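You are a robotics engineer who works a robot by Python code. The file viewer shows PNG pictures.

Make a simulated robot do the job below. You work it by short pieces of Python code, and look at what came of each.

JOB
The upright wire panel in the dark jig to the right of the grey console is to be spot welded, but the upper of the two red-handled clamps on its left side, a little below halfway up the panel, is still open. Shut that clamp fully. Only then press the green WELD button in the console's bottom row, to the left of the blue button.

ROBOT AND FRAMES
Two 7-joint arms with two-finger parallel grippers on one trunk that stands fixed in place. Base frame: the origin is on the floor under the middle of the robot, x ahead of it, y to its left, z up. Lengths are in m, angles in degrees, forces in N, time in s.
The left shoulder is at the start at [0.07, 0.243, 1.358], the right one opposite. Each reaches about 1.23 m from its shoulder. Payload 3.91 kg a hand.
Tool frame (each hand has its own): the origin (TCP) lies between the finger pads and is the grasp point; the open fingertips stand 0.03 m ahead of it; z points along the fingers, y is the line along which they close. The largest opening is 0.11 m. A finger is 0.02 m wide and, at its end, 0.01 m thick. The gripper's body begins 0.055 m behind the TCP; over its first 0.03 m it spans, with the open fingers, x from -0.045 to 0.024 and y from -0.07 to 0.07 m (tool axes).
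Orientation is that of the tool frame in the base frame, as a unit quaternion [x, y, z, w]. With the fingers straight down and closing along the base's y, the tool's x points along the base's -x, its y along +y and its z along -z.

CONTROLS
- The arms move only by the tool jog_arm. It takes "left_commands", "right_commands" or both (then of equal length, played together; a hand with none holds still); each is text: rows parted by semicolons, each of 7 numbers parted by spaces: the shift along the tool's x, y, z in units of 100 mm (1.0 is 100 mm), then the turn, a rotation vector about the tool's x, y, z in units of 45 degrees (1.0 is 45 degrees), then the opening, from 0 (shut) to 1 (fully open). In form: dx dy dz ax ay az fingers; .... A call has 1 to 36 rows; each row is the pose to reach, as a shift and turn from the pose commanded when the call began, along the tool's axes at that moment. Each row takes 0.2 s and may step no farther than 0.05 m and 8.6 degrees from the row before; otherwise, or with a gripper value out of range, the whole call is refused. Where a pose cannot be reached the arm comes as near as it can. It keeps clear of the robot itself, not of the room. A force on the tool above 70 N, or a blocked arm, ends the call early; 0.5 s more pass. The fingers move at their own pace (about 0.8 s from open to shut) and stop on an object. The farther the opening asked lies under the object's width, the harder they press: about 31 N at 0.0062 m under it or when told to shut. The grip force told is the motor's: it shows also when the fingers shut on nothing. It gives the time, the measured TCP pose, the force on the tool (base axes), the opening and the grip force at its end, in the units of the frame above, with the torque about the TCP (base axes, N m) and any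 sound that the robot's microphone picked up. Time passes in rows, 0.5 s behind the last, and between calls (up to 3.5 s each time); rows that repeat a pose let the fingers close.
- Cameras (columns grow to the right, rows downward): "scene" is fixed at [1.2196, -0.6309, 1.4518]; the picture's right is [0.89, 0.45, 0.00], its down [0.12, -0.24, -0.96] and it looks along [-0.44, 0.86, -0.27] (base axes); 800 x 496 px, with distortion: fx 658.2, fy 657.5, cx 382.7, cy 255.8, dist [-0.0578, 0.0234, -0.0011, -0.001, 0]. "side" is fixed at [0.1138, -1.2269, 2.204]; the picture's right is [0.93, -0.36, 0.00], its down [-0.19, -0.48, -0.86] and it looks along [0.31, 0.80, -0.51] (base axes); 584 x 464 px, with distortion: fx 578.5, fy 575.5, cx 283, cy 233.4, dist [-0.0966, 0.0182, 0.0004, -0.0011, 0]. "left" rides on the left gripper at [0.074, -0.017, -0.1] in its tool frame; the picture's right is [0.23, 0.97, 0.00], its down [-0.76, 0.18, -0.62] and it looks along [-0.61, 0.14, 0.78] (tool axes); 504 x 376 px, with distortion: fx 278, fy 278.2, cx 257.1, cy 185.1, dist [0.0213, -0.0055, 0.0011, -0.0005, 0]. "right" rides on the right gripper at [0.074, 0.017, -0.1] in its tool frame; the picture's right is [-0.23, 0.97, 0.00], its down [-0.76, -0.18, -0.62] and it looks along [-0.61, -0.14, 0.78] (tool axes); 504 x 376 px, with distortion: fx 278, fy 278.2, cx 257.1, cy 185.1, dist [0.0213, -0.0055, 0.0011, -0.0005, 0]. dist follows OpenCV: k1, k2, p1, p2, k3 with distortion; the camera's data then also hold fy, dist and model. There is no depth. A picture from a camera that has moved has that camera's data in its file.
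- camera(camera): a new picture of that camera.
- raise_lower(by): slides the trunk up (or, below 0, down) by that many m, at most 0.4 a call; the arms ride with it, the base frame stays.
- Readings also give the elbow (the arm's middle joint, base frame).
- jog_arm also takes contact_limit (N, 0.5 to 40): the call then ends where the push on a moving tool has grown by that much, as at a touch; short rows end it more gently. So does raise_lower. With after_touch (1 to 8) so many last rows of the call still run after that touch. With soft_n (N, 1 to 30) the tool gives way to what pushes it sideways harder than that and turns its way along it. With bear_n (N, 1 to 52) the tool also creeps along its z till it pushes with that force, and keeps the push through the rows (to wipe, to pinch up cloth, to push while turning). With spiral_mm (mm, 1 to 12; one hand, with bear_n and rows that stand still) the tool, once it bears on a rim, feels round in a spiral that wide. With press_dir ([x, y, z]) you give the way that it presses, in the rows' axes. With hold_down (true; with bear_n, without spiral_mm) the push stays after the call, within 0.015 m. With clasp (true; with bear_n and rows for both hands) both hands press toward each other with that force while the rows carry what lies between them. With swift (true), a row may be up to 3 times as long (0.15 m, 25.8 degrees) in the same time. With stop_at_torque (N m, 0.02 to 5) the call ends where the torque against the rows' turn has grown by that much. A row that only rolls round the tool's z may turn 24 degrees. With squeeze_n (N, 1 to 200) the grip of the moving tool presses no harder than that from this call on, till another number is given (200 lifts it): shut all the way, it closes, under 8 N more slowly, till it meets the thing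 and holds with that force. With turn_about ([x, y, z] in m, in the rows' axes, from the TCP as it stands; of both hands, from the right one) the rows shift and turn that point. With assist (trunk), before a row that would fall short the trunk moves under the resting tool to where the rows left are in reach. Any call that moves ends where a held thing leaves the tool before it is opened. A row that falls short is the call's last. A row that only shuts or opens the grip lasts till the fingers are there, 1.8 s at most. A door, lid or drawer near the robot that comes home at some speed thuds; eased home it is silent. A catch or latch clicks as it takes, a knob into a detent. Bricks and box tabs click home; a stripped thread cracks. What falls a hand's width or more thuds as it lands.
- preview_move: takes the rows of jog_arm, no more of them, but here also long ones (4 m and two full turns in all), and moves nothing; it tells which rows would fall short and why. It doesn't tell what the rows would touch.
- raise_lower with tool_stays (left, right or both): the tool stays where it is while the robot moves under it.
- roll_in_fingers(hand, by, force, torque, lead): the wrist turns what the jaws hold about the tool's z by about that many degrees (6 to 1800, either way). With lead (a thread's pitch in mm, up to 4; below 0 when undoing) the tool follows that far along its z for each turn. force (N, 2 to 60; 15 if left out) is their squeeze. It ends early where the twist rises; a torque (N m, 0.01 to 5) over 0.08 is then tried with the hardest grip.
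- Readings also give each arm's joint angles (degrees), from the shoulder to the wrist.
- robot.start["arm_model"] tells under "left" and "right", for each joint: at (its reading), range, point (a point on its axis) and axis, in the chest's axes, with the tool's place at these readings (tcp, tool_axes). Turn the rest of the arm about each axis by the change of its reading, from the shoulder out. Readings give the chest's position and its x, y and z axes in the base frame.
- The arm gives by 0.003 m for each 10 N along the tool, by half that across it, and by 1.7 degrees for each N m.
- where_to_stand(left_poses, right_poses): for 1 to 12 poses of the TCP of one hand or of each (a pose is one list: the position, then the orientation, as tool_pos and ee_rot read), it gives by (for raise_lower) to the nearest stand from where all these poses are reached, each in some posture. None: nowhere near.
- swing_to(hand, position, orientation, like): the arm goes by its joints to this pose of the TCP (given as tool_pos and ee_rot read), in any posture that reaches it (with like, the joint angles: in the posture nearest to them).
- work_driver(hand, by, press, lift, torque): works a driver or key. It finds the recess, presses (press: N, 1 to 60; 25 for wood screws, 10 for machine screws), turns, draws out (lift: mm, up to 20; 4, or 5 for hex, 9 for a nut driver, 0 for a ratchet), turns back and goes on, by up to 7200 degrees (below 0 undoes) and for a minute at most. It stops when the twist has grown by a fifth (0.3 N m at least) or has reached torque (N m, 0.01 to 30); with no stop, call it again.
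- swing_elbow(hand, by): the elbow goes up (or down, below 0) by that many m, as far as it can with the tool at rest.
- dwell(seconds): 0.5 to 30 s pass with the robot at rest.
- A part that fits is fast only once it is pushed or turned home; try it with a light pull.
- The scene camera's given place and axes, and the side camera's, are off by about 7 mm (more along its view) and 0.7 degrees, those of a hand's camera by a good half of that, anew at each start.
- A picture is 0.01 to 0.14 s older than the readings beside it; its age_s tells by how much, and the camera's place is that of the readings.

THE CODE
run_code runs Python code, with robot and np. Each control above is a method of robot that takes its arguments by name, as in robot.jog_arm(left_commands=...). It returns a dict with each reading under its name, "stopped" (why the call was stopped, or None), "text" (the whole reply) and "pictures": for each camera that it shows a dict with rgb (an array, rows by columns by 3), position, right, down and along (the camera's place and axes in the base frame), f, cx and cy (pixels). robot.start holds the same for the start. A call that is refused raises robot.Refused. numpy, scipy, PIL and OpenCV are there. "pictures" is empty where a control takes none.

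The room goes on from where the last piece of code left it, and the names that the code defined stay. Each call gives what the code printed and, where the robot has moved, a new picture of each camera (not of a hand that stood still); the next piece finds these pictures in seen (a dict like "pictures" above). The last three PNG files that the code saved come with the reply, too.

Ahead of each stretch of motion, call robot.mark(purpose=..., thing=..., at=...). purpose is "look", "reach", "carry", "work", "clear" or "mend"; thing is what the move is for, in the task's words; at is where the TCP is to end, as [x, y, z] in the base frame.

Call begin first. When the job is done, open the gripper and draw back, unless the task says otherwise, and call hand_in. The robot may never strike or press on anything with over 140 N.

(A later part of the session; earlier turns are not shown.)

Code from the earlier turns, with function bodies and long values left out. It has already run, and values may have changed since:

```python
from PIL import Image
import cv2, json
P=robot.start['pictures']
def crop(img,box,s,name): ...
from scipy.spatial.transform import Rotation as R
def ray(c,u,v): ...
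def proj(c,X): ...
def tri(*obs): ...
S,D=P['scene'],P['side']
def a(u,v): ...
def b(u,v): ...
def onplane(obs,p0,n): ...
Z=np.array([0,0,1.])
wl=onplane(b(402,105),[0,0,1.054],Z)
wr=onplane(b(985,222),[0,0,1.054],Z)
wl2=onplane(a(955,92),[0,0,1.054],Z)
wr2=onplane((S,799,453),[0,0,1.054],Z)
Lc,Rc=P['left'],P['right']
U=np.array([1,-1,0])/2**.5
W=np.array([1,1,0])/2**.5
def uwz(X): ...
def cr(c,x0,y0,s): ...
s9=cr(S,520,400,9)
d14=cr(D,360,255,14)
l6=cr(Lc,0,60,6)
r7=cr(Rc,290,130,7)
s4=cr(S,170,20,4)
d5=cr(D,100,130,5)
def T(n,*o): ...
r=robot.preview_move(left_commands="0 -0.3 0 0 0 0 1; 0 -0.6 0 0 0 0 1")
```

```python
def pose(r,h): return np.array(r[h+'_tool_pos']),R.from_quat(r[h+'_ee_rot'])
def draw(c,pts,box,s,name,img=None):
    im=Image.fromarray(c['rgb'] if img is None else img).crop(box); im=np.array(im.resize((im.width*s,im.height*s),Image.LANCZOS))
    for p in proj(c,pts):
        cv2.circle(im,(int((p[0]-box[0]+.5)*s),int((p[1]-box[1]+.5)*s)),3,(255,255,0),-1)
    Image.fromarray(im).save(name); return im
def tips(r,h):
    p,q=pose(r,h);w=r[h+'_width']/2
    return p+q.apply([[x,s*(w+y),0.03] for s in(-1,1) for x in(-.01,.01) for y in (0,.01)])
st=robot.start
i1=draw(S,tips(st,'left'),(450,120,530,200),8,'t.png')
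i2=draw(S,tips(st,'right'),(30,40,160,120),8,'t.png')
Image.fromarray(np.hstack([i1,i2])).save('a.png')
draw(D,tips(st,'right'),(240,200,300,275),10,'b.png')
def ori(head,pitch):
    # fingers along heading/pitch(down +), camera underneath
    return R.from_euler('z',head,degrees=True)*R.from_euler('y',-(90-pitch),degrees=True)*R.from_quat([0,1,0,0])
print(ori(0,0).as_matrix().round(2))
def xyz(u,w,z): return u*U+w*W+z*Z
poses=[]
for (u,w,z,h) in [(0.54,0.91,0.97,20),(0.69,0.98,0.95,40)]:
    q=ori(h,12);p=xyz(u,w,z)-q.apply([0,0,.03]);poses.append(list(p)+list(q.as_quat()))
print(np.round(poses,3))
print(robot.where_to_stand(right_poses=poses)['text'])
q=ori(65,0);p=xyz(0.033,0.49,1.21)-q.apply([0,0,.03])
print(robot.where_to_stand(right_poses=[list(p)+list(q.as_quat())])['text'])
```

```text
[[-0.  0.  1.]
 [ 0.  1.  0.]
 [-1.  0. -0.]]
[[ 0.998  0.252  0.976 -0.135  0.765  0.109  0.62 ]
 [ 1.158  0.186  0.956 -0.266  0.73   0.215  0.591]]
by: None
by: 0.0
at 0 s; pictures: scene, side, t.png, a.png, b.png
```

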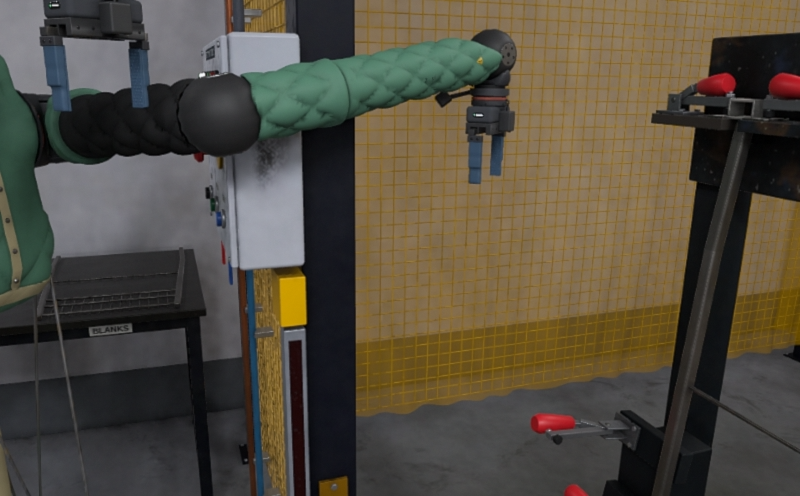

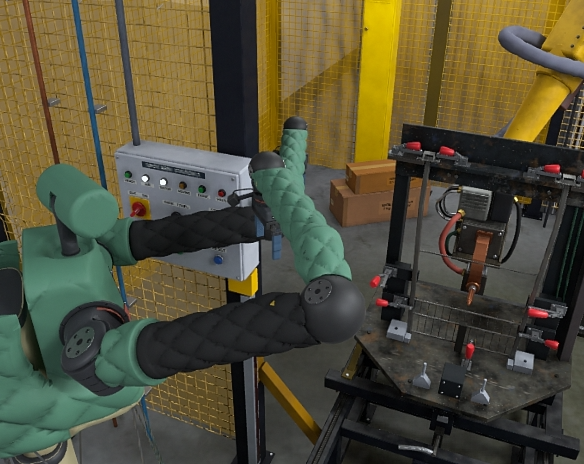

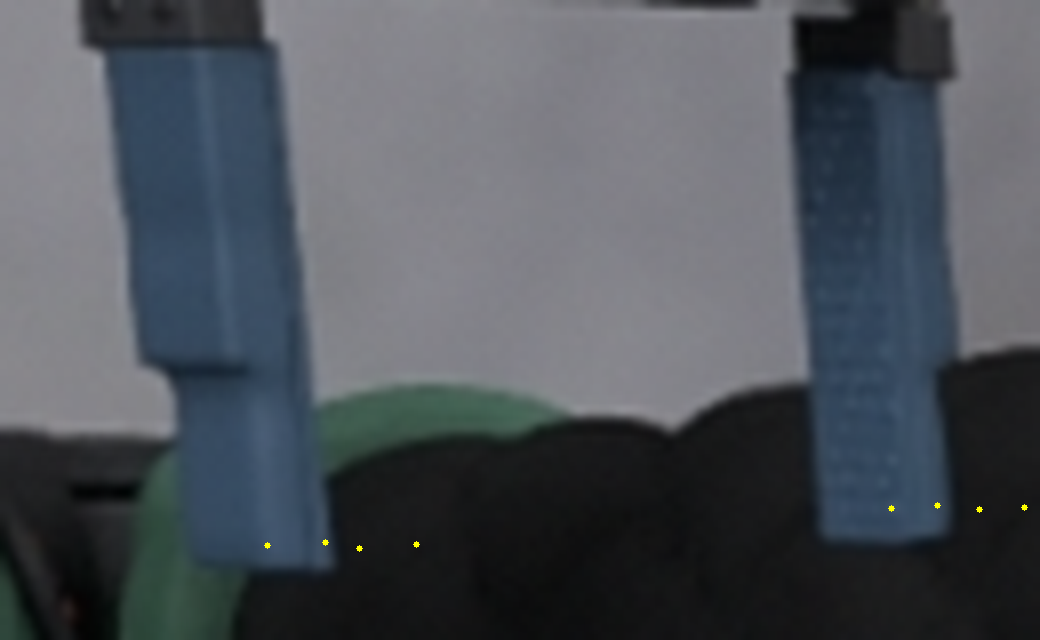

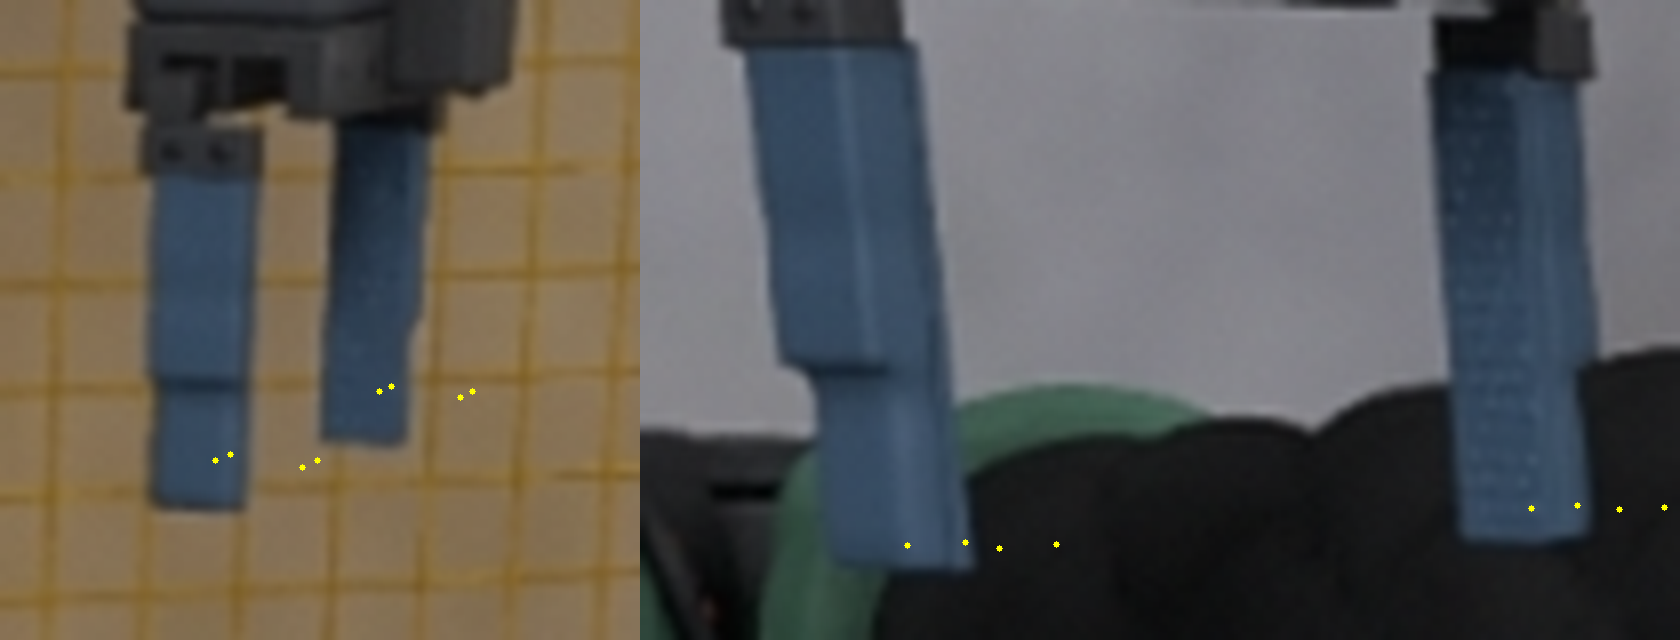

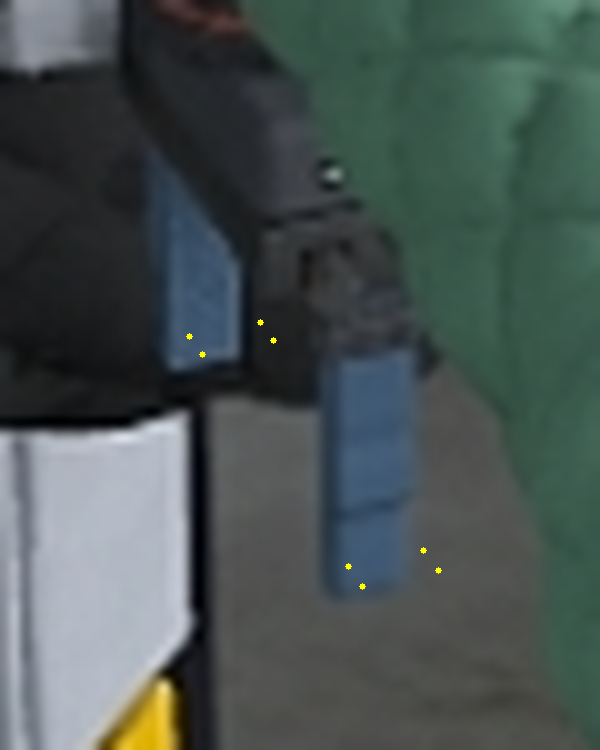

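```python
from scipy.optimize import least_squares
AM=st['arm_model']
CH_R=R.from_euler('y',0.0205); CH_P=np.array([0.0278,-0.001,1.3565])
def fk(h,q,dz=0):
    m=AM[h];Rr=np.eye(3);t=np.zeros(3);pts=[];axs=[]
    for i in range(7):
        p=np.array(m['point'][i]);ax=np.array(m['axis'][i]);ax=ax/np.linalg.norm(ax)
        pts.append(Rr@p+t);axs.append(Rr@ax)
        Ri=R.from_rotvec(ax*np.radians(q[i]-m['at'][i])).as_matrix()
        t=Rr@(p-Ri@p)+t;Rr=Rr@Ri
    tcp=Rr@np.array(m['tcp'])+t;Rt=Rr@np.array(m['tool_axes']).T
    f=lambda x:CH_R.apply(x)+CH_P+[0,0,dz]
    return f(tcp),CH_R*R.from_matrix(Rt),f(np.array(pts)),CH_R.apply(np.array(axs))
for h in['left','right']:
    p,q,pts,_=fk(h,AM[h]['at']);print(h,p.round(4),q.as_quat().round(3),pts[3].round(3),pts[5].round(3))
def ik(h,p,q,q0,dz=0,wn=1e-4):
    rg=np.array(AM[h]['range'])
    def f(x):
        pp,qq,_,_=fk(h,x,dz)
        return np.r_[(pp-p),0.2*(qq*q.inv()).as_rotvec(),wn*np.radians(x-q0)]
    s=least_squares(f,np.clip(q0,rg[:,0]+.1,rg[:,1]-.1),bounds=(rg[:,0],rg[:,1]),xtol=1e-10,ftol=1e-12,gtol=1e-14)
    return s.x,np.linalg.norm(s.fun[:6])
for ps in poses:
    for dz in(-0.1,-0.2,-0.35):
        x,e=ik('right',np.array(ps[:3]),R.from_quat(ps[3:]),np.array(AM['right']['at']),dz);print(dz,x.round(0),round(e,4),fk('right',x,dz)[2][3].round(2))
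for (u,w,z) in[(0.54,0.91,0.97),(0.62,0.88,0.97),(0.69,0.98,0.95)]:
  for h,pt in[(20,12),(30,12),(40,12),(20,0),(10,10)]:
    q=ori(h,pt);p=xyz(u,w,z)-q.apply([0,0,.03]);ps=[list(p)+list(q.as_quat())]
    print(u,w,h,pt,'R',robot.where_to_stand(right_poses=ps)['text'],'| L',robot.where_to_stand(left_poses=ps)['text'])
```

```text
left [0.8571 0.5288 1.3043] [ 0.     1.    -0.001  0.   ] [0.606 0.106 1.402] [0.857 0.529 1.494]
right [ 0.541  -0.0401  1.444 ] [-0.     1.    -0.001 -0.   ] [ 0.475 -0.534  1.593] [ 0.541 -0.04   1.634]
-0.1 [ 106.  -14. -147.   71. -164.   45.  -39.] 0.0124 [ 0.59 -0.09  1.36]
-0.2 [ 115.  -13. -147.   76. -164.   42.  -35.] 0.0013 [ 0.57 -0.1   1.34]
-0.35 [ 101.    6. -105.   78. -160.   49.  -86.] 0.0 [ 0.62 -0.26  1.1 ]
-0.1 [  80.   -2. -109.   34. -108.   -8. -153.] 0.0 [ 0.61 -0.19  1.15]
-0.2 [  84.    2.  -98.   43. -119.    2. -149.] 0.0 [ 0.62 -0.23  1.09]
-0.35 [  99.    2. -114.   47. -104.    2. -143.] 0.0 [ 0.62 -0.23  1.07]
0.54 0.91 20 12 R by: -0.3 | L by: 0.0
0.54 0.91 30 12 R by: -0.3 | L by: -0.1
0.54 0.91 40 12 R by: -0.3 | L by: -0.1
0.54 0.91 20 0 R by: -0.3 | L by: -0.1
0.54 0.91 10 10 R by: -0.3 | L by: 0.0
0.62 0.88 20 12 R by: -0.3 | L by: -0.1
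0.62 0.88 30 12 R by: -0.3 | L by: -0.2
0.62 0.88 40 12 R by: -0.3 | L by: -0.3
0.62 0.88 20 0 R by: -0.3 | L by: -0.2
0.62 0.88 10 10 R by: -0.3 | L by: -0.1
0.69 0.98 20 12 R by: -0.3 | L by: -0.3
0.69 0.98 30 12 R by: -0.3 | L by: -0.3
0.69 0.98 40 12 R by: None | L by: -0.3
0.69 0.98 20 0 R by: -0.3 | L by: -0.3
0.69 0.98 10 10 R by: -0.3 | L by: -0.3
at 0 s; pictures: scene, side
```

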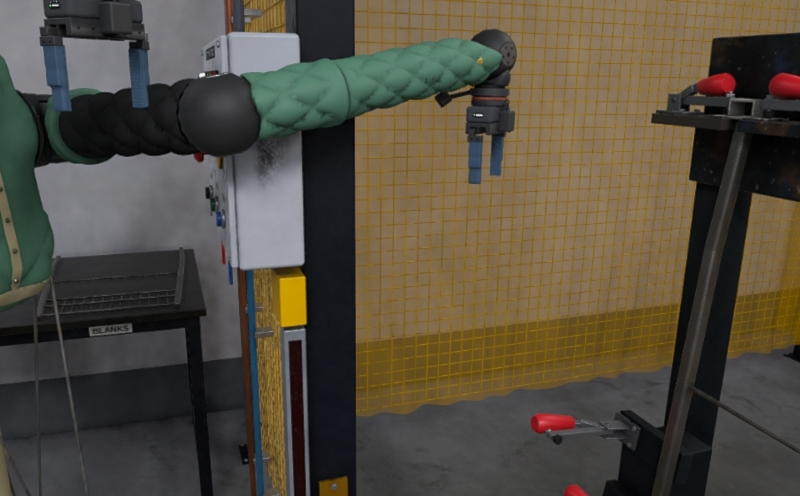

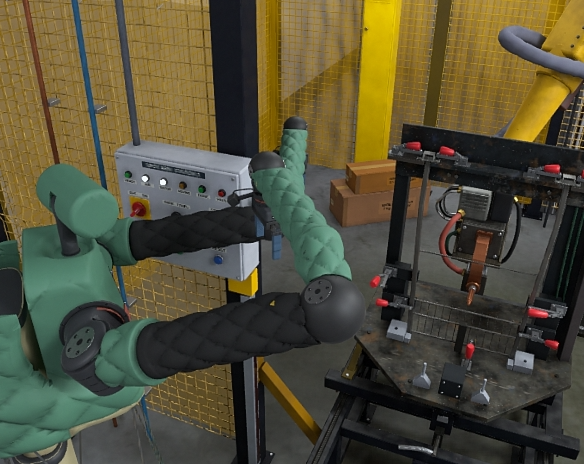

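```python
# ---- small bundle adjustment
c8L=cr(S,450,120,8); c8R=cr(S,30,40,8); d10=cr(D,240,200,10); b5=cr(D,340,230,5)
def tp(r,h,v): p,q=pose(r,h); return p+q.apply(v)
known=[('scene',c8L(199,506)[1:],tp(st,'left',[0,-.065,.03])),('scene',c8L(363,443)[1:],tp(st,'left',[0,.055,.03])),
       ('scene',c8R(262,566)[1:],tp(st,'right',[0,-.06,.03])),('scene',c8R(884,539)[1:],tp(st,'right',[0,.06,.03])),
       ('side',d10(372,595)[1:],tp(st,'right',[0,-.065,.03])),('side',d10(205,365)[1:],tp(st,'right',[0,.055,.03]))]
def nm(c): return [k for k,v in P.items() if v is c][0]
shared=dict(hend=[s9(130,210),d14(188,418),r7(738,478),l6(305,322)],hbase=[s9(485,200),d14(262,305)],pivot=[s9(790,217),d14(385,240)],
 nut=[s9(262,272),d14(300,432),l6(268,388),r7(690,540)],pad=[s9(342,360),l6(222,432)],
 crb=[s4(538,972),d5(795,665)],cbr=[s4(262,985),d5(712,752)],ctr=[s4(226,62),d5(700,222)],ctl=[s4(133,108),d5(78,112)],
 blue=[s4(190,795),d5(590,652)],wire=[a(955,92),b5(402,105)],
 blk1=[b5(232,510),l6(660,252),r7(515,288)],blkhole=[b5(282,491),r7(521,355)],bolt=[b5(143,510),l6(803,130)],
 bolt2=[b5(349,753),l6(112,392)],tophandle=[cr(S,640,50,7)(622,232),cr(D,380,115,6)(244,185)])
def adj(c,x):
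    c=dict(c);Q=R.from_rotvec(x[3:6])
    c['position']=np.array(c['position'])+x[:3]
    for k in('right','down','along'): c[k]=Q.apply(c[k])
    return c
names=list(P);keys=list(shared);X0=np.array([tri(*shared[k])[0] for k in keys])
def res(x):
    C={n:adj(P[n],x[6*i:6*i+6]) for i,n in enumerate(names)};X=x[24:].reshape(-1,3);r=[]
    for i,n in enumerate(names):
        s=1 if n in('scene','side') else .55
        r+=list(x[6*i:6*i+3]/(.006*s))+list(x[6*i+3:6*i+6]/(.009*s))
    for n,px,Xk in known: r+=list((proj(C[n],Xk)[0]-px)/0.7)
    for k,Xk in zip(keys,X):
        for c,u,v in shared[k]: r+=list((proj(C[nm(c)],Xk)[0]-[u,v])/0.9)
    return np.array(r)
s=least_squares(res,np.r_[np.zeros(24),X0.ravel()],loss='soft_l1',x_scale=.01)
print(s.x[:24].reshape(4,6).round(4),names); print(s.fun[24:].round(1))
PT={k:X for k,X in zip(keys,s.x[24:].reshape(-1,3))}
for k in keys: print(k,PT[k].round(4),uwz(PT[k]))
CAL={n:s.x[6*i:6*i+6] for i,n in enumerate(names)}
S2,D2=adj(S,CAL['scene']),adj(D,CAL['side'])
def rows(p0,q0,path):
    out=[]
    for p,q,g in path:
        d=q0.inv().apply(p-p0)/0.1;rv=np.degrees((q0.inv()*q).as_rotvec())/45
        out.append(' '.join('%.4f'%v for v in [*d,*rv,g]))
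    return '; '.join(out)
from scipy.spatial.transform import Slerp
p0,q0=pose(st,'right')
import io,contextlib
for dz in(-0.2,-0.25,-0.3):
  for pt in(12,25):
    path=[]
    q=ori(20,pt);p1=xyz(0.52,0.82,0.99)-q.apply([0,0,.03])-[0,0,dz]
    sl=Slerp([0,1],R.concatenate([q0,q]))
    for t in np.linspace(0,1,17)[1:]: path.append((p0+(p1-p0)*t,sl(t),1-t))
    for (u,w,z,h) in[(0.53,0.87,.975,20),(0.54,0.91,0.97,20),(0.58,0.9,0.97,22),(0.62,0.9,.97,25),(0.66,0.92,.965,28),(0.685,0.95,.96,30),(0.69,0.99,.95,32)]:
        q=ori(h,pt);path.append((xyz(u,w,z)-q.apply([0,0,.03])-[0,0,dz],q,0))
    print(dz,pt,robot.preview_move(right_commands=rows(p0,q0,path))['text'])
```

```text
[[ 0.0038  0.0051  0.0012  0.0094 -0.0044 -0.0052]
 [ 0.0004  0.0008  0.0004  0.0022 -0.0014  0.0011]
 [-0.0005  0.0005 -0.001   0.0027  0.0088 -0.0027]
 [ 0.0008  0.0033  0.004  -0.0026 -0.0043 -0.0034]] ['scene', 'right', 'left', 'side']
[-0.1  0.7 -0.1 -0.3 -0.1  0.5  0.4 -0.7 -0.4 -0.1  0.3 -0.5 -0.1 -0.3
 -0.1  0.4 -0.7  0.6  0.4 -0.1  0.1 -0.2 -0.1  0.9  0.1 -0.2 -0.1  0.6
 -0.3  0.4 -0.2 -0.3 -0.3  0.9  0.5 -0.7  0.1 -0.  -0.  -0.1 -0.1  0.2
  0.1 -0.6 -0.1  0.2  0.  -0.4  0.1 -0.2 -0.1  0.4  0.  -0.  -0.   0.
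 -0.   0.   0.  -0.1  0.  -0.  -0.   0.1  0.6  0.  -0.  -0.3  0.4 -0.
 -0.1  0.2  0.1  0.2 -0.5  0.2 -0.1  0.3 53.6 -1.3  0.2 -2.9  0.1 -0.1
 -0.3  0.4]
hend [1.0435 0.228  0.9741] [0.5766 0.8991 0.9741]
hbase [1.092  0.2735 0.9651] [0.5788 0.9655 0.9651]
pivot [1.1383 0.2885 0.9659] [0.6009 1.0089 0.9659]
nut [1.0677 0.2137 0.9756] [0.6038 0.9061 0.9756]
pad [1.0843 0.1977 0.9737] [0.627  0.9065 0.9737]
crb [0.6252 0.275  1.1454] [0.2477 0.6365 1.1454]
cbr [0.542  0.1956 1.1485] [0.2449 0.5216 1.1485]
ctr [0.5467 0.1963 1.5122] [0.2478 0.5254 1.5122]
ctl [0.2397 0.4919 1.5116] [-0.1783  0.5173  1.5116]
blue [0.4772 0.2333 1.2151] [0.1725 0.5023 1.2151]
wire [1.2404 0.2432 1.0665] [0.7052 1.049  1.0665]
blk1 [1.1218 0.2174 0.7349] [0.6395 0.9469 0.7349]
blkhole [1.1636 0.2182 0.7396] [0.6685 0.9771 0.7396]
bolt [1.0688 0.2676 0.7106] [0.5666 0.945  0.7106]
bolt2 [ 1.2703 -0.0568  0.6779] [0.9384 0.858  0.6779]
tophandle [1.2353 0.3216 1.4518] [0.6461 1.1009 1.4518]
-0.2 12 right hand would fall short: row 1, 2, 3, 4, 5, 6, 7, 8, 9, 10, 11, 12, 13, 14, 15, 16, 17, 18, 19, 20, 21, 22, 23 (row 1: the arm would meet the other arm; short by 0.005 m and 1.0 degrees; another posture of the arm reaches the last pose; with assist the robot looks for a place from which the rows are in reach)
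-0.2 25 right hand would fall short: row 1, 2, 3, 4, 5, 6, 7, 8, 9, 10, 11, 12, 13, 14, 15, 16, 17, 18, 19, 20, 21, 22, 23 (row 1: the arm would meet the other arm; short by 0.005 m and 1.0 degrees; another posture of the arm reaches the last pose; with assist the robot looks for a place from which the rows are in reach)
-0.25 12 right hand would fall short: row 1, 2, 3, 4, 5, 6, 7, 8, 9, 10, 11, 12, 13, 14, 15, 16, 17, 18, 19, 20, 21, 22, 23 (row 1: the arm would meet the other arm; short by 0.005 m and 1.0 degrees; another posture of the arm reaches the last pose; with assist the robot looks for a place from which the rows are in reach)
-0.25 25 right hand would fall short: row 1, 2, 3, 4, 5, 6, 7, 8, 9, 10, 11, 12, 13, 14, 15, 16, 17, 18, 19, 20, 21, 22, 23 (row 1: the arm would meet the other arm; short by 0.005 m and 1.0 degrees; another posture of the arm reaches the last pose; with assist the robot looks for a place from which the rows are in reach)
-0.3 12 right hand would fall short: row 1, 2, 3, 4, 5, 6, 7, 8, 9, 10, 11, 12, 13, 14, 15, 16, 17, 18, 19, 20, 21, 22, 23 (row 1: the arm would meet the other arm; short by 0.005 m and 1.0 degrees; another posture of the arm reaches the last pose; with assist the robot looks for a place from which the rows are in reach)
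-0.3 25 right hand would fall short: row 1, 2, 3, 4, 5, 6, 7, 8, 9, 10, 11, 12, 13, 14, 15, 16, 17, 18, 19, 20, 21, 22, 23 (row 1: the arm would meet the other arm; short by 0.005 m and 1.0 degrees; another posture of the arm reaches the last pose; with assist the robot looks for a place from which the rows are in reach)
at 0 s; pictures: scene, side
```

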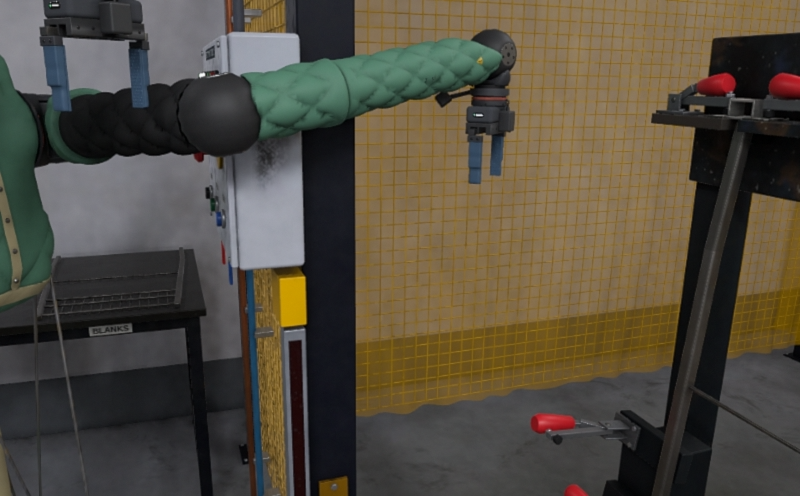

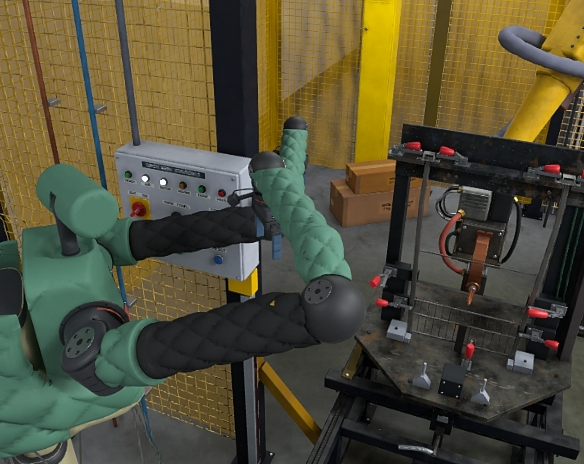

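```python
shared.pop('bolt2');keys=list(shared);X0=np.array([tri(*shared[k])[0] for k in keys])
s=least_squares(res,np.r_[np.zeros(24),X0.ravel()],loss='soft_l1',x_scale=.01)
print(s.x[:24].reshape(4,6).round(4),names,np.abs(s.fun[24:]).max().round(2))
PT={k:X for k,X in zip(keys,s.x[24:].reshape(-1,3))}
for k in keys: print(k,PT[k].round(4),uwz(PT[k]))
CAL={n:s.x[6*i:6*i+6] for i,n in enumerate(names)}
S2,D2=adj(S,CAL['scene']),adj(D,CAL['side'])
def bez(pts,t):
    pts=[np.array(p,float) for p in pts]
    while len(pts)>1: pts=[x+(y-x)*t for x,y in zip(pts,pts[1:])]
    return pts[0]
for dz in(-0.2,-0.25,-0.3):
  for pt in(12,25):
   for bow in (-0.10,-0.18):
    path=[]
    q=ori(20,pt);p1=xyz(0.52,0.82,0.99)-q.apply([0,0,.03])-[0,0,dz]
    sl=Slerp([0,1],R.concatenate([q0,q]))
    for t in np.linspace(0,1,19)[1:]: path.append((bez([p0,[0.72,bow,p0[2]-.04],[0.85,0.1,p1[2]+.02],p1],t),sl(t),1-t))
    for (u,w,z,h) in[(0.53,0.87,.975,20),(0.54,0.91,0.97,20),(0.58,0.9,0.97,22),(0.62,0.9,.97,25),(0.66,0.92,.965,28),(0.685,0.95,.96,30),(0.69,0.99,.95,32)]:
        q=ori(h,pt);path.append((xyz(u,w,z)-q.apply([0,0,.03])-[0,0,dz],q,0))
    print(dz,pt,bow,robot.preview_move(right_commands=rows(p0,q0,path))['text'])
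```

```text
[[ 0.0041  0.0048 -0.0001  0.0101 -0.003  -0.0053]
 [ 0.0005  0.0005  0.0003  0.0016 -0.0013  0.0007]
 [-0.0024  0.0003 -0.0013  0.0009  0.0057 -0.0014]
 [ 0.0001  0.0035  0.0029 -0.0012 -0.0022 -0.0056]] ['scene', 'right', 'left', 'side'] 1.07
hend [1.0434 0.227  0.9743] [0.5773 0.8983 0.9743]
hbase [1.0917 0.273  0.9648] [0.5789 0.965  0.9648]
pivot [1.138  0.2879 0.9657] [0.6011 1.0083 0.9657]
nut [1.0676 0.2127 0.9757] [0.6045 0.9052 0.9757]
pad [1.0844 0.1965 0.974 ] [0.6278 0.9058 0.974 ]
crb [0.6252 0.2748 1.1457] [0.2478 0.6364 1.1457]
cbr [0.5419 0.1957 1.1488] [0.2448 0.5215 1.1488]
ctr [0.5474 0.1957 1.5125] [0.2487 0.5255 1.5125]
ctl [0.2409 0.4911 1.5127] [-0.1769  0.5176  1.5127]
blue [0.4773 0.2332 1.2156] [0.1726 0.5024 1.2156]
wire [1.2402 0.242  1.0662] [0.7058 1.0481 1.0662]
blk1 [1.1221 0.2162 0.735 ] [0.6406 0.9463 0.735 ]
blkhole [1.1622 0.2167 0.7403] [0.6686 0.975  0.7403]
bolt [1.0689 0.2666 0.7112] [0.5674 0.9443 0.7112]
tophandle [1.2356 0.3193 1.4511] [0.6479 1.0995 1.4511]
-0.2 12 -0.1 right hand would fall short: row 13, 14, 15, 16, 17, 18, 19, 20, 21, 22, 23, 24, 25 (row 13: the arm would meet the other arm; short by 0.026 m and 4.0 degrees; another posture of the arm reaches the last pose; with assist the robot looks for a place from which the rows are in reach)
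-0.2 12 -0.18 right hand would fall short: row 18, 19, 20, 21, 22, 23, 24, 25 (row 18: the arm would meet the other arm; short by 0.019 m and 4.0 degrees; another posture of the arm reaches the last pose; with assist the robot looks for a place from which the rows are in reach)
-0.2 25 -0.1 every row is in reach
-0.2 25 -0.18 every row is in reach
-0.25 12 -0.1 right hand would fall short: row 13, 14, 15, 16, 17, 18, 19, 20, 21, 22, 23, 24, 25 (row 13: the arm would meet the other arm; short by 0.028 m and 4.0 degrees; another posture of the arm reaches the last pose; with assist the robot looks for a place from which the rows are in reach)
-0.25 12 -0.18 right hand would fall short: row 15, 16, 17, 18, 21, 22, 23, 24, 25 (row 15: the arm would meet the other arm; short by 0.029 m and 4.0 degrees; another posture of the arm reaches the last pose; with assist the robot looks for a place from which the rows are in reach)
-0.25 25 -0.1 every row is in reach
-0.25 25 -0.18 every row is in reach
-0.3 12 -0.1 right hand would fall short: row 13, 14, 15, 16, 17, 18, 19, 22, 23 (row 13: the arm would meet the other arm; short by 0.026 m and 4.0 degrees; another posture of the arm reaches the last pose; with assist the robot looks for a place from which the rows are in reach)
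-0.3 12 -0.18 right hand would fall short: row 22, 23 (row 22: joint 5 at its end (1 is at the shoulder); short by 0.034 m and 3.0 degrees; another posture of the arm reaches the last pose; with assist the robot looks for a place from which the rows are in reach)
-0.3 25 -0.1 every row is in reach
-0.3 25 -0.18 every row is in reach
at 0 s; pictures: scene, side
```

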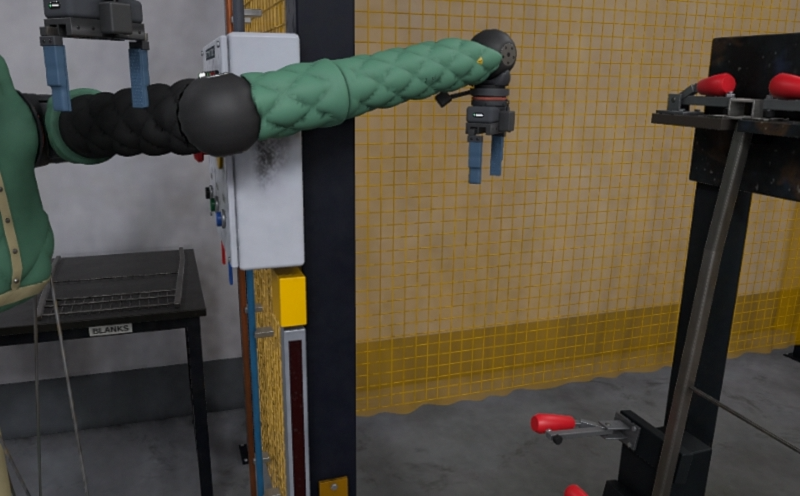

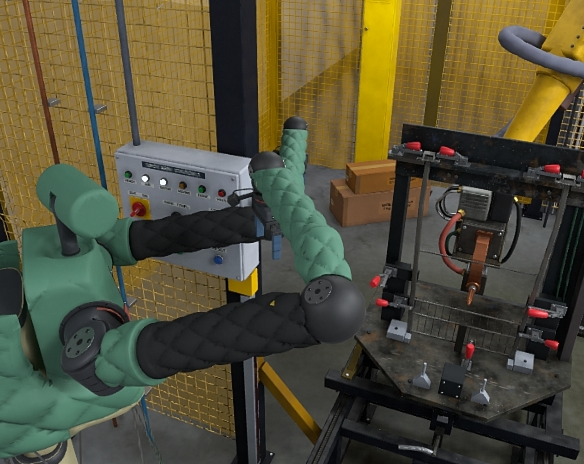

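```python
G=xyz(0.04,0.502,1.2156)
print(proj(S2,G),proj(D2,G))
for dz in(0,0.06,0.12):
  for hd,pt in((65,0),(60,-10),(70,-15),(55,0),(75,10)):
    path=[]
    qa=ori(20,25);pa=xyz(0.62,0.8,1.0)-qa.apply([0,0,.03])+[0,0,0.2]
    sl=Slerp([0,1],R.concatenate([q0,qa]))
    for t in np.linspace(0,1,9)[1:]: path.append((bez([p0,[0.72,-0.14,p0[2]-.04],[0.88,0.05,pa[2]+.02],pa],t),sl(t),0))
    qb=ori(hd,pt);pb=G-0.06*W-qb.apply([0,0,.03])-[0,0,dz]
    sl=Slerp([0,1],R.concatenate([qa,qb]))
    for t in np.linspace(0,1,19)[1:]: path.append((bez([pa,[0.7,-0.15,pb[2]],[0.35,-0.05,pb[2]],pb],t),sl(t),0))
    path.append((pb+0.04*W,qb,0));path.append((pb+0.075*W,qb,0))
    try: print(dz,hd,pt,robot.preview_move(right_commands=rows(p0,q0,path))['text'])
    except Exception as e: print(e)
```

```text
[[211.10216673 204.4512961 ]] [[180.85377094 250.83289592]]
0 65 0 right hand would fall short: row 17, 18, 19, 20, 21, 22, 23, 24, 25, 26, 27, 28 (row 17: joint 4, 5 at its end (1 is at the shoulder); short by 0.027 m and 2.0 degrees; another posture of the arm reaches the last pose; with assist the robot looks for a place from which the rows are in reach)
0 60 -10 right hand would fall short: row 17, 18, 19, 20, 21, 22, 23, 24, 25, 26, 27, 28 (row 17: joint 4, 5 at its end (1 is at the shoulder); short by 0.028 m and 2.0 degrees; another posture of the arm reaches the last pose; with assist the robot looks for a place from which the rows are in reach)
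0 70 -15 right hand would fall short: row 17, 18, 19, 20, 21, 22, 23, 24, 25, 26, 27, 28 (row 17: joint 4, 5 at its end (1 is at the shoulder); short by 0.015 m and 1.0 degrees; another posture of the arm reaches the last pose; with assist the robot looks for a place from which the rows are in reach)
0 55 0 right hand would fall short: row 17, 18, 19, 20, 21, 22, 23, 24, 25, 26, 27, 28 (row 17: joint 4, 5 at its end (1 is at the shoulder); short by 0.035 m and 2.0 degrees; another posture of the arm reaches the last pose; with assist the robot looks for a place from which the rows are in reach)
0 75 10 right hand would fall short: row 17, 18, 19, 20, 21, 22, 23, 24, 25, 26, 27, 28 (row 17: joint 4, 5 at its end (1 is at the shoulder); short by 0.017 m and 1.0 degrees; another posture of the arm reaches the last pose; with assist the robot looks for a place from which the rows are in reach)
0.06 65 0 right hand would fall short: row 17, 18, 19, 20, 21, 22, 23, 24, 25, 26, 27, 28 (row 17: joint 4, 5 at its end (1 is at the shoulder); short by 0.006 m and 0.0 degrees; another posture of the arm reaches the last pose; with assist the robot looks for a place from which the rows are in reach)
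0.06 60 -10 right hand would fall short: row 18, 19, 20, 21, 22, 23, 24, 25, 26, 27, 28 (row 18: joint 4, 5 at its end (1 is at the shoulder); short by 0.044 m and 3.0 degrees; another posture of the arm reaches the last pose; with assist the robot looks for a place from which the rows are in reach)
0.06 70 -15 right hand would fall short: row 18, 19, 20, 21, 22, 23, 24, 25, 26, 27, 28 (row 18: joint 4, 5 at its end (1 is at the shoulder); short by 0.022 m and 2.0 degrees; another posture of the arm reaches the last pose; with assist the robot looks for a place from which the rows are in reach)
0.06 55 0 right hand would fall short: row 17, 18, 19, 20, 21, 22, 23, 24, 25, 26, 27, 28 (row 17: joint 4, 5 at its end (1 is at the shoulder); short by 0.015 m and 1.0 degrees; another posture of the arm reaches the last pose; with assist the robot looks for a place from which the rows are in reach)
0.06 75 10 right hand would fall short: row 18, 19, 20, 21, 22, 23, 24, 25, 26, 27 (row 18: joint 4, 5 at its end (1 is at the shoulder); short by 0.041 m and 3.0 degrees; another posture of the arm reaches the last pose; with assist the robot looks for a place from which the rows are in reach)
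0.12 65 0 right hand would fall short: row 18, 19, 20, 21, 22, 23, 24, 25, 26, 27, 28 (row 18: joint 4, 5 at its end (1 is at the shoulder); short by 0.006 m and 0.0 degrees; another posture of the arm reaches the last pose; with assist the robot looks for a place from which the rows are in reach)
0.12 60 -10 right hand would fall short: row 11, 12, 13, 19, 20, 21, 22, 23, 24, 25, 26, 27, 28 (row 11: joint 5 at its end (1 is at the shoulder); short by 0.036 m and 2.0 degrees; another posture of the arm reaches the last pose; with assist the robot looks for a place from which the rows are in reach)
0.12 70 -15 right hand would fall short: row 20, 21, 22, 23, 24, 25, 26, 27, 28 (row 20: joint 4, 5 at its end (1 is at the shoulder); short by 0.011 m and 1.0 degrees; another posture of the arm reaches the last pose; with assist the robot looks for a place from which the rows are in reach)
0.12 55 0 right hand would fall short: row 11, 12, 13, 18, 19, 20, 21, 22, 23, 24, 25, 26, 27, 28 (row 11: joint 5 at its end (1 is at the shoulder); short by 0.004 m and 0.0 degrees; another posture of the arm reaches the last pose; with assist the robot looks for a place from which the rows are in reach)
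0.12 75 10 right hand would fall short: row 18, 19, 20, 21, 22, 23, 24, 25, 26 (row 18: joint 4, 5 at its end (1 is at the shoulder); short by 0.005 m and 0.0 degrees; another posture of the arm reaches the last pose; with assist the robot looks for a place from which the rows are in reach)
at 0 s; pictures: scene, side
```

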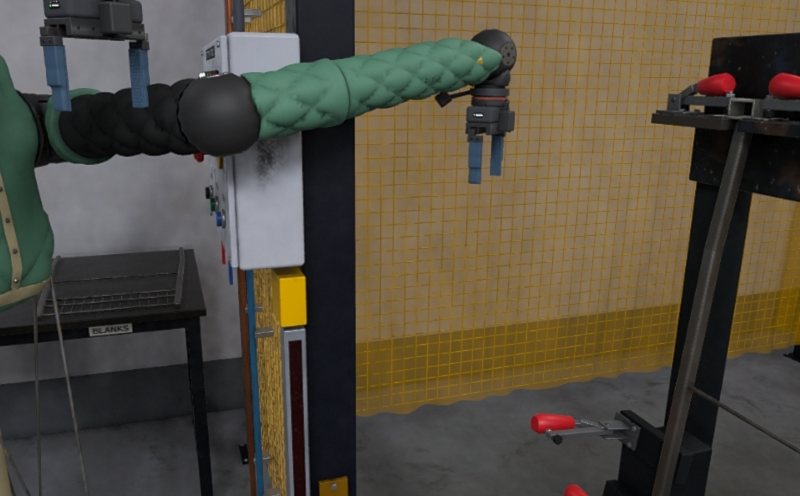

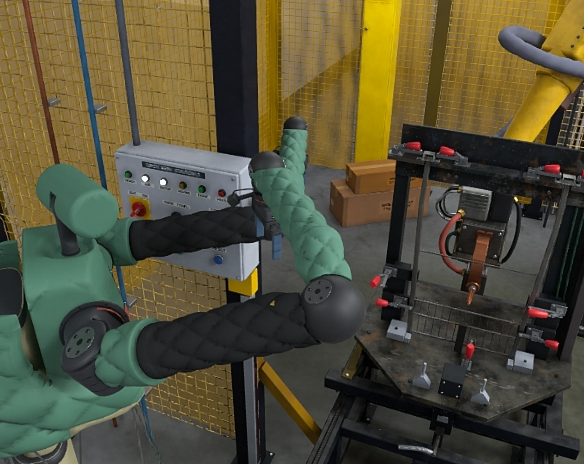

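```python
qq=np.array(AM['right']['at']);qq[3]=144
_,_,pts,_=fk('right',qq);print('min dist',np.linalg.norm(pts[5]-pts[1]))
def orir(h,p,roll): return ori(h,p)*R.from_euler('z',roll,degrees=True)
for name,tip,h,pt,dz in(('pre',xyz(0.53,0.84,.985),20,25,-.2),('end',xyz(0.69,.98,.955),32,25,-.2),('btn',G,65,20,.12),('btn',G,65,0,.12),('btn',G,75,20,.12),('btnpre',G-.06*W,65,20,.12),('btnpre',G-.06*W,65,0,.12)):
    q=ori(h,pt);p=tip-q.apply([0,0,.03])
    for seed in([90,10,-80,80,-120,40,-90],[70,20,-50,80,-120,40,-90],[90,10,-80,80,30,-40,90]):
        x,e=ik('right',p,q,np.array(seed,float),dz);o=fk('right',x,dz)
        print(name,h,pt,x.round(0),round(e,4),'elbow',o[2][3].round(2),'wrist',o[2][5].round(2))
for dz in(0.06,0.12):
  for hd,pt in((65,20),(70,25),(75,15),(65,10),(80,20)):
    path=[]
    qa=ori(20,25);pa=xyz(0.62,0.8,1.0)-qa.apply([0,0,.03])+[0,0,0.2]
    sl=Slerp([0,1],R.concatenate([q0,qa]))
    for t in np.linspace(0,1,9)[1:]: path.append((bez([p0,[0.72,-0.14,p0[2]-.04],[0.88,0.05,pa[2]+.02],pa],t),sl(t),0))
    qb=ori(hd,pt);pb=G-0.05*W-qb.apply([0,0,.03])-[0,0,dz]
    sl=Slerp([0,1],R.concatenate([qa,qb]))
    for t in np.linspace(0,1,19)[1:]: path.append((bez([pa,[0.75,-0.05,pb[2]],[0.5,0.03,pb[2]],pb],t),sl(min(1,t*1.3)),0))
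    path.append((pb+0.04*W,qb,0));path.append((pb+0.065*W,qb,0))
    print(dz,hd,pt,robot.preview_move(right_commands=rows(p0,q0,path))['text'])
```

```text
min dist 0.3939932766417145
pre 20 25 [  91.   12.  -99.   87. -155.   55.  -96.] 0.0 elbow [ 0.62 -0.32  1.16] wrist [0.78 0.15 1.08]
pre 20 25 [  78.   12.  -83.   87. -160.   60. -111.] 0.0 elbow [ 0.61 -0.32  1.05] wrist [0.78 0.15 1.08]
pre 20 25 [ 89.  12. -96.  87.  24. -56.  81.] 0.0 elbow [ 0.62 -0.32  1.14] wrist [0.78 0.15 1.08]
end 32 25 [  88.    0. -100.   43. -115.   19. -146.] 0.0 elbow [ 0.62 -0.21  1.12] wrist [1.01 0.1  1.05]
end 32 25 [  80.    0.  -81.   43. -125.   26. -156.] 0.0 elbow [ 0.62 -0.21  1.07] wrist [1.01 0.1  1.05]
end 32 25 [ 85.   0. -92.  43.  61. -22.  30.] 0.0 elbow [ 0.62 -0.21  1.1 ] wrist [1.01 0.1  1.05]
btn 65 20 [  16.    3.  -64.  134. -164.   67. -172.] 0.0284 elbow [ 0.25 -0.24  0.96] wrist [0.33 0.13 1.29]
btn 65 20 [  16.    3.  -64.  134. -164.   67. -172.] 0.0284 elbow [ 0.25 -0.24  0.96] wrist [0.33 0.13 1.29]
btn 65 20 [  75.    5. -107.  134.   -3.  -68.   83.] 0.0 elbow [ 0.6  -0.25  1.32] wrist [0.3  0.14 1.29]
btn 65 0 [  14.   10.  -66.  131. -164.   37. -172.] 0.0391 elbow [ 0.23 -0.3   0.96] wrist [0.33 0.11 1.22]
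btn 65 0 [  14.   10.  -66.  131. -164.   37. -172.] 0.0391 elbow [ 0.23 -0.3   0.96] wrist [0.33 0.11 1.22]
btn 65 0 [  58.   11. -105.  131.  -33.  -58.   82.] 0.0 elbow [ 0.53 -0.31  1.18] wrist [0.29 0.13 1.22]
btn 75 20 [  28.    8.  -72.  133. -164.   61. -162.] 0.0 elbow [ 0.35 -0.28  1.  ] wrist [0.33 0.13 1.29]
btn 75 20 [  28.    8.  -72.  133. -164.   61. -162.] 0.0 elbow [ 0.35 -0.28  1.  ] wrist [0.33 0.13 1.29]
btn 75 20 [  75.    9. -106.  133.   -0.  -54.   78.] 0.0 elbow [ 0.6  -0.29  1.33] wrist [0.33 0.13 1.29]
btnpre 65 20 [  13.    7.  -65.  140. -164.   69. -172.] 0.0343 elbow [ 0.22 -0.27  0.95] wrist [0.29 0.08 1.3 ]
btnpre 65 20 [  13.    7.  -65.  140. -164.   69. -172.] 0.0343 elbow [ 0.22 -0.27  0.95] wrist [0.29 0.08 1.3 ]
btnpre 65 20 [  73.    6. -109.  141.   -6.  -73.   83.] 0.0 elbow [ 0.6  -0.27  1.3 ] wrist [0.25 0.1  1.29]
btnpre 65 0 [  11.   14.  -67.  137. -164.   38. -172.] 0.0453 elbow [ 0.2  -0.34  0.96] wrist [0.3  0.07 1.22]
btnpre 65 0 [  11.   14.  -67.  137. -164.   38. -172.] 0.0453 elbow [ 0.2  -0.34  0.96] wrist [0.3  0.07 1.22]
btnpre 65 0 [  56.   13. -108.  137.  -36.  -61.   80.] 0.0 elbow [ 0.52 -0.33  1.17] wrist [0.25 0.08 1.22]
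0.06 65 20 right hand would fall short: row 23, 24, 25, 26, 27, 28 (row 23: joint 4, 5 at its end (1 is at the shoulder); short by 0.033 m and 0.0 degrees; another posture of the arm reaches the last pose; with assist the robot looks for a place from which the rows are in reach)
0.06 70 25 right hand would fall short: row 26 (row 26: joint 4, 5 at its end (1 is at the shoulder); short by 0.014 m and 0.0 degrees; another posture of the arm reaches the last pose; with assist the robot looks for a place from which the rows are in reach)
0.06 75 15 every row is in reach
0.06 65 10 right hand would fall short: row 24, 25, 26, 27, 28 (row 24: joint 4, 5, 7 at its end (1 is at the shoulder); short by 0.012 m and 0.0 degrees; another posture of the arm reaches the last pose; with assist the robot looks for a place from which the rows are in reach)
0.06 80 20 every row is in reach
0.12 65 20 right hand would fall short: row 24, 25, 26, 27, 28 (row 24: joint 4, 5, 7 at its end (1 is at the shoulder); short by 0.01 m and 0.0 degrees; another posture of the arm reaches the last pose; with assist the robot looks for a place from which the rows are in reach)
0.12 70 25 right hand would fall short: row 26, 27, 28 (row 26: joint 5, 7 at its end (1 is at the shoulder); short by 0.037 m and 1.0 degrees; another posture of the arm reaches the last pose; with assist the robot looks for a place from which the rows are in reach)
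0.12 75 15 every row is in reach
0.12 65 10 right hand would fall short: row 24, 25, 26, 27, 28 (row 24: joint 5, 7 at its end (1 is at the shoulder); short by 0.024 m and 1.0 degrees; another posture of the arm reaches the last pose; with assist the robot looks for a place from which the rows are in reach)
0.12 80 20 every row is in reach
at 0 s; pictures: scene, side
```

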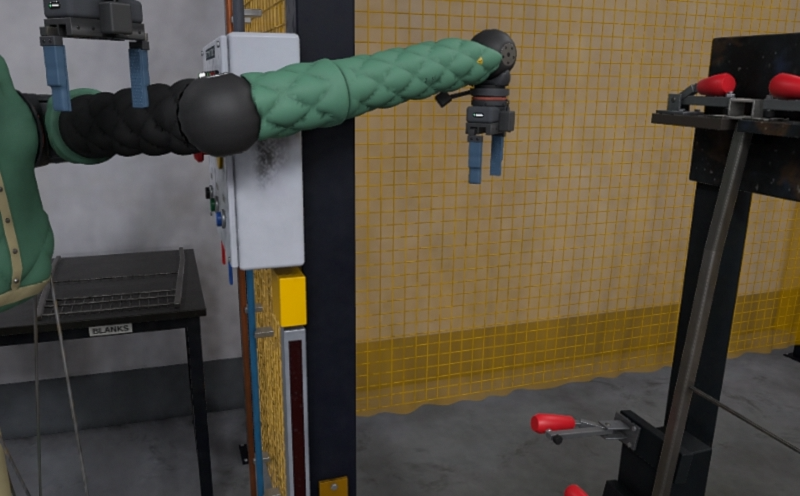

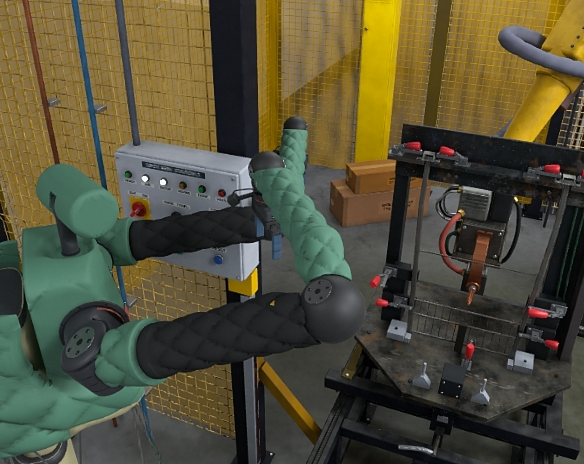

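```python
qA=ori(20,25);pA=xyz(0.525,0.84,0.985)-qA.apply([0,0,.03])
robot.mark(purpose="reach",thing="red handle of the open upper left clamp",at=[float(v) for v in pA])
r=robot.raise_lower(by=-0.2)
print(r['text'])
```

```text
t: 3.0
left_tool_pos: [0.8575, 0.5269, 1.1038]
left_ee_rot: [-0.001, 1.0, 0.001, 0.0]
left_wrist_force: [0.4, 0.0, -0.4]
left_wrist_torque: [-0.01, -0.01, 0.01]
left_width: 0.1097
left_gripper_force: 0.0
left_joint angles: [94.9, -18.5, 81.4, 81.4, 87.4, 100.5, 116.5]
left_elbow: [0.5923, 0.1081, 1.2082]
right_tool_pos: [0.5406, -0.0407, 1.2426]
right_ee_rot: [0.0, 1.0, 0.0, -0.001]
right_wrist_force: [-0.6, 1.3, 0.7]
right_wrist_torque: [-0.02, 0.0, 0.0]
right_width: 0.1102
right_gripper_force: 0.3
right_joint angles: [121.5, 36.6, -89.9, 121.7, -59.1, 92.6, -94.2]
right_elbow: [0.4574, -0.5362, 1.3964]
trunk travel left (down, up): [-0.603, 0.337]
chest position: [0.0121, -0.0003, 1.1581]
chest axes: [[0.9999, 0.0, -0.0101], [0.0, 1.0, 0.0007], [0.0101, -0.0007, 0.9999]]
at 3 s; pictures: scene, right, left, side
```

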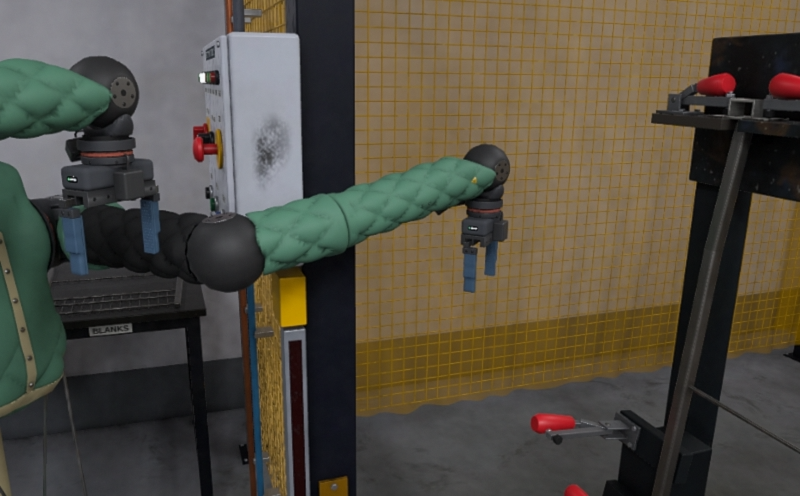

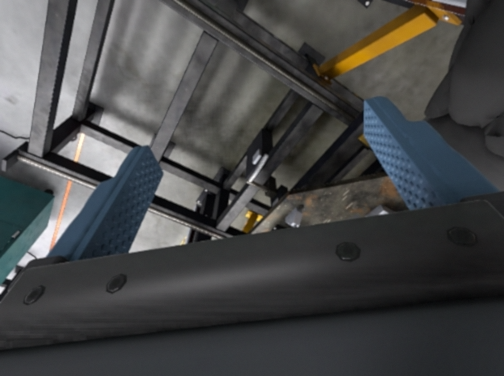

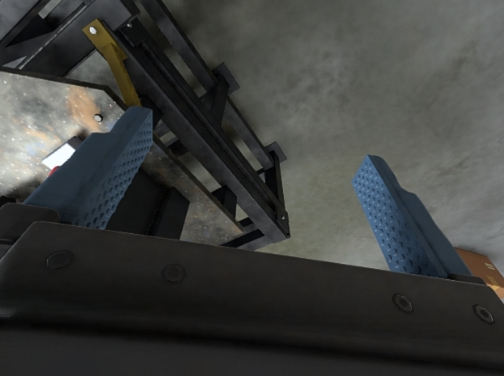

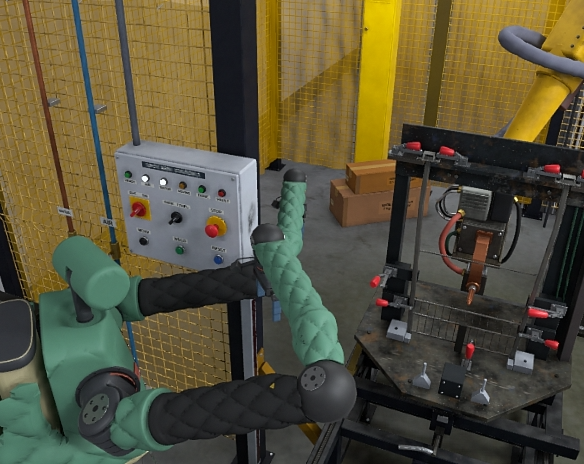

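```python
r1=r;V1=dict(seen)
crop(seen['side']['rgb'],(110,140,270,290),7,'a.png')
crop(seen['scene']['rgb'],(180,50,260,230),7,'b.png')
crop(S['rgb'],(180,50,260,230),7,'c.png')
```

```text
at 3 s; pictures: a.png, b.png, c.png
```

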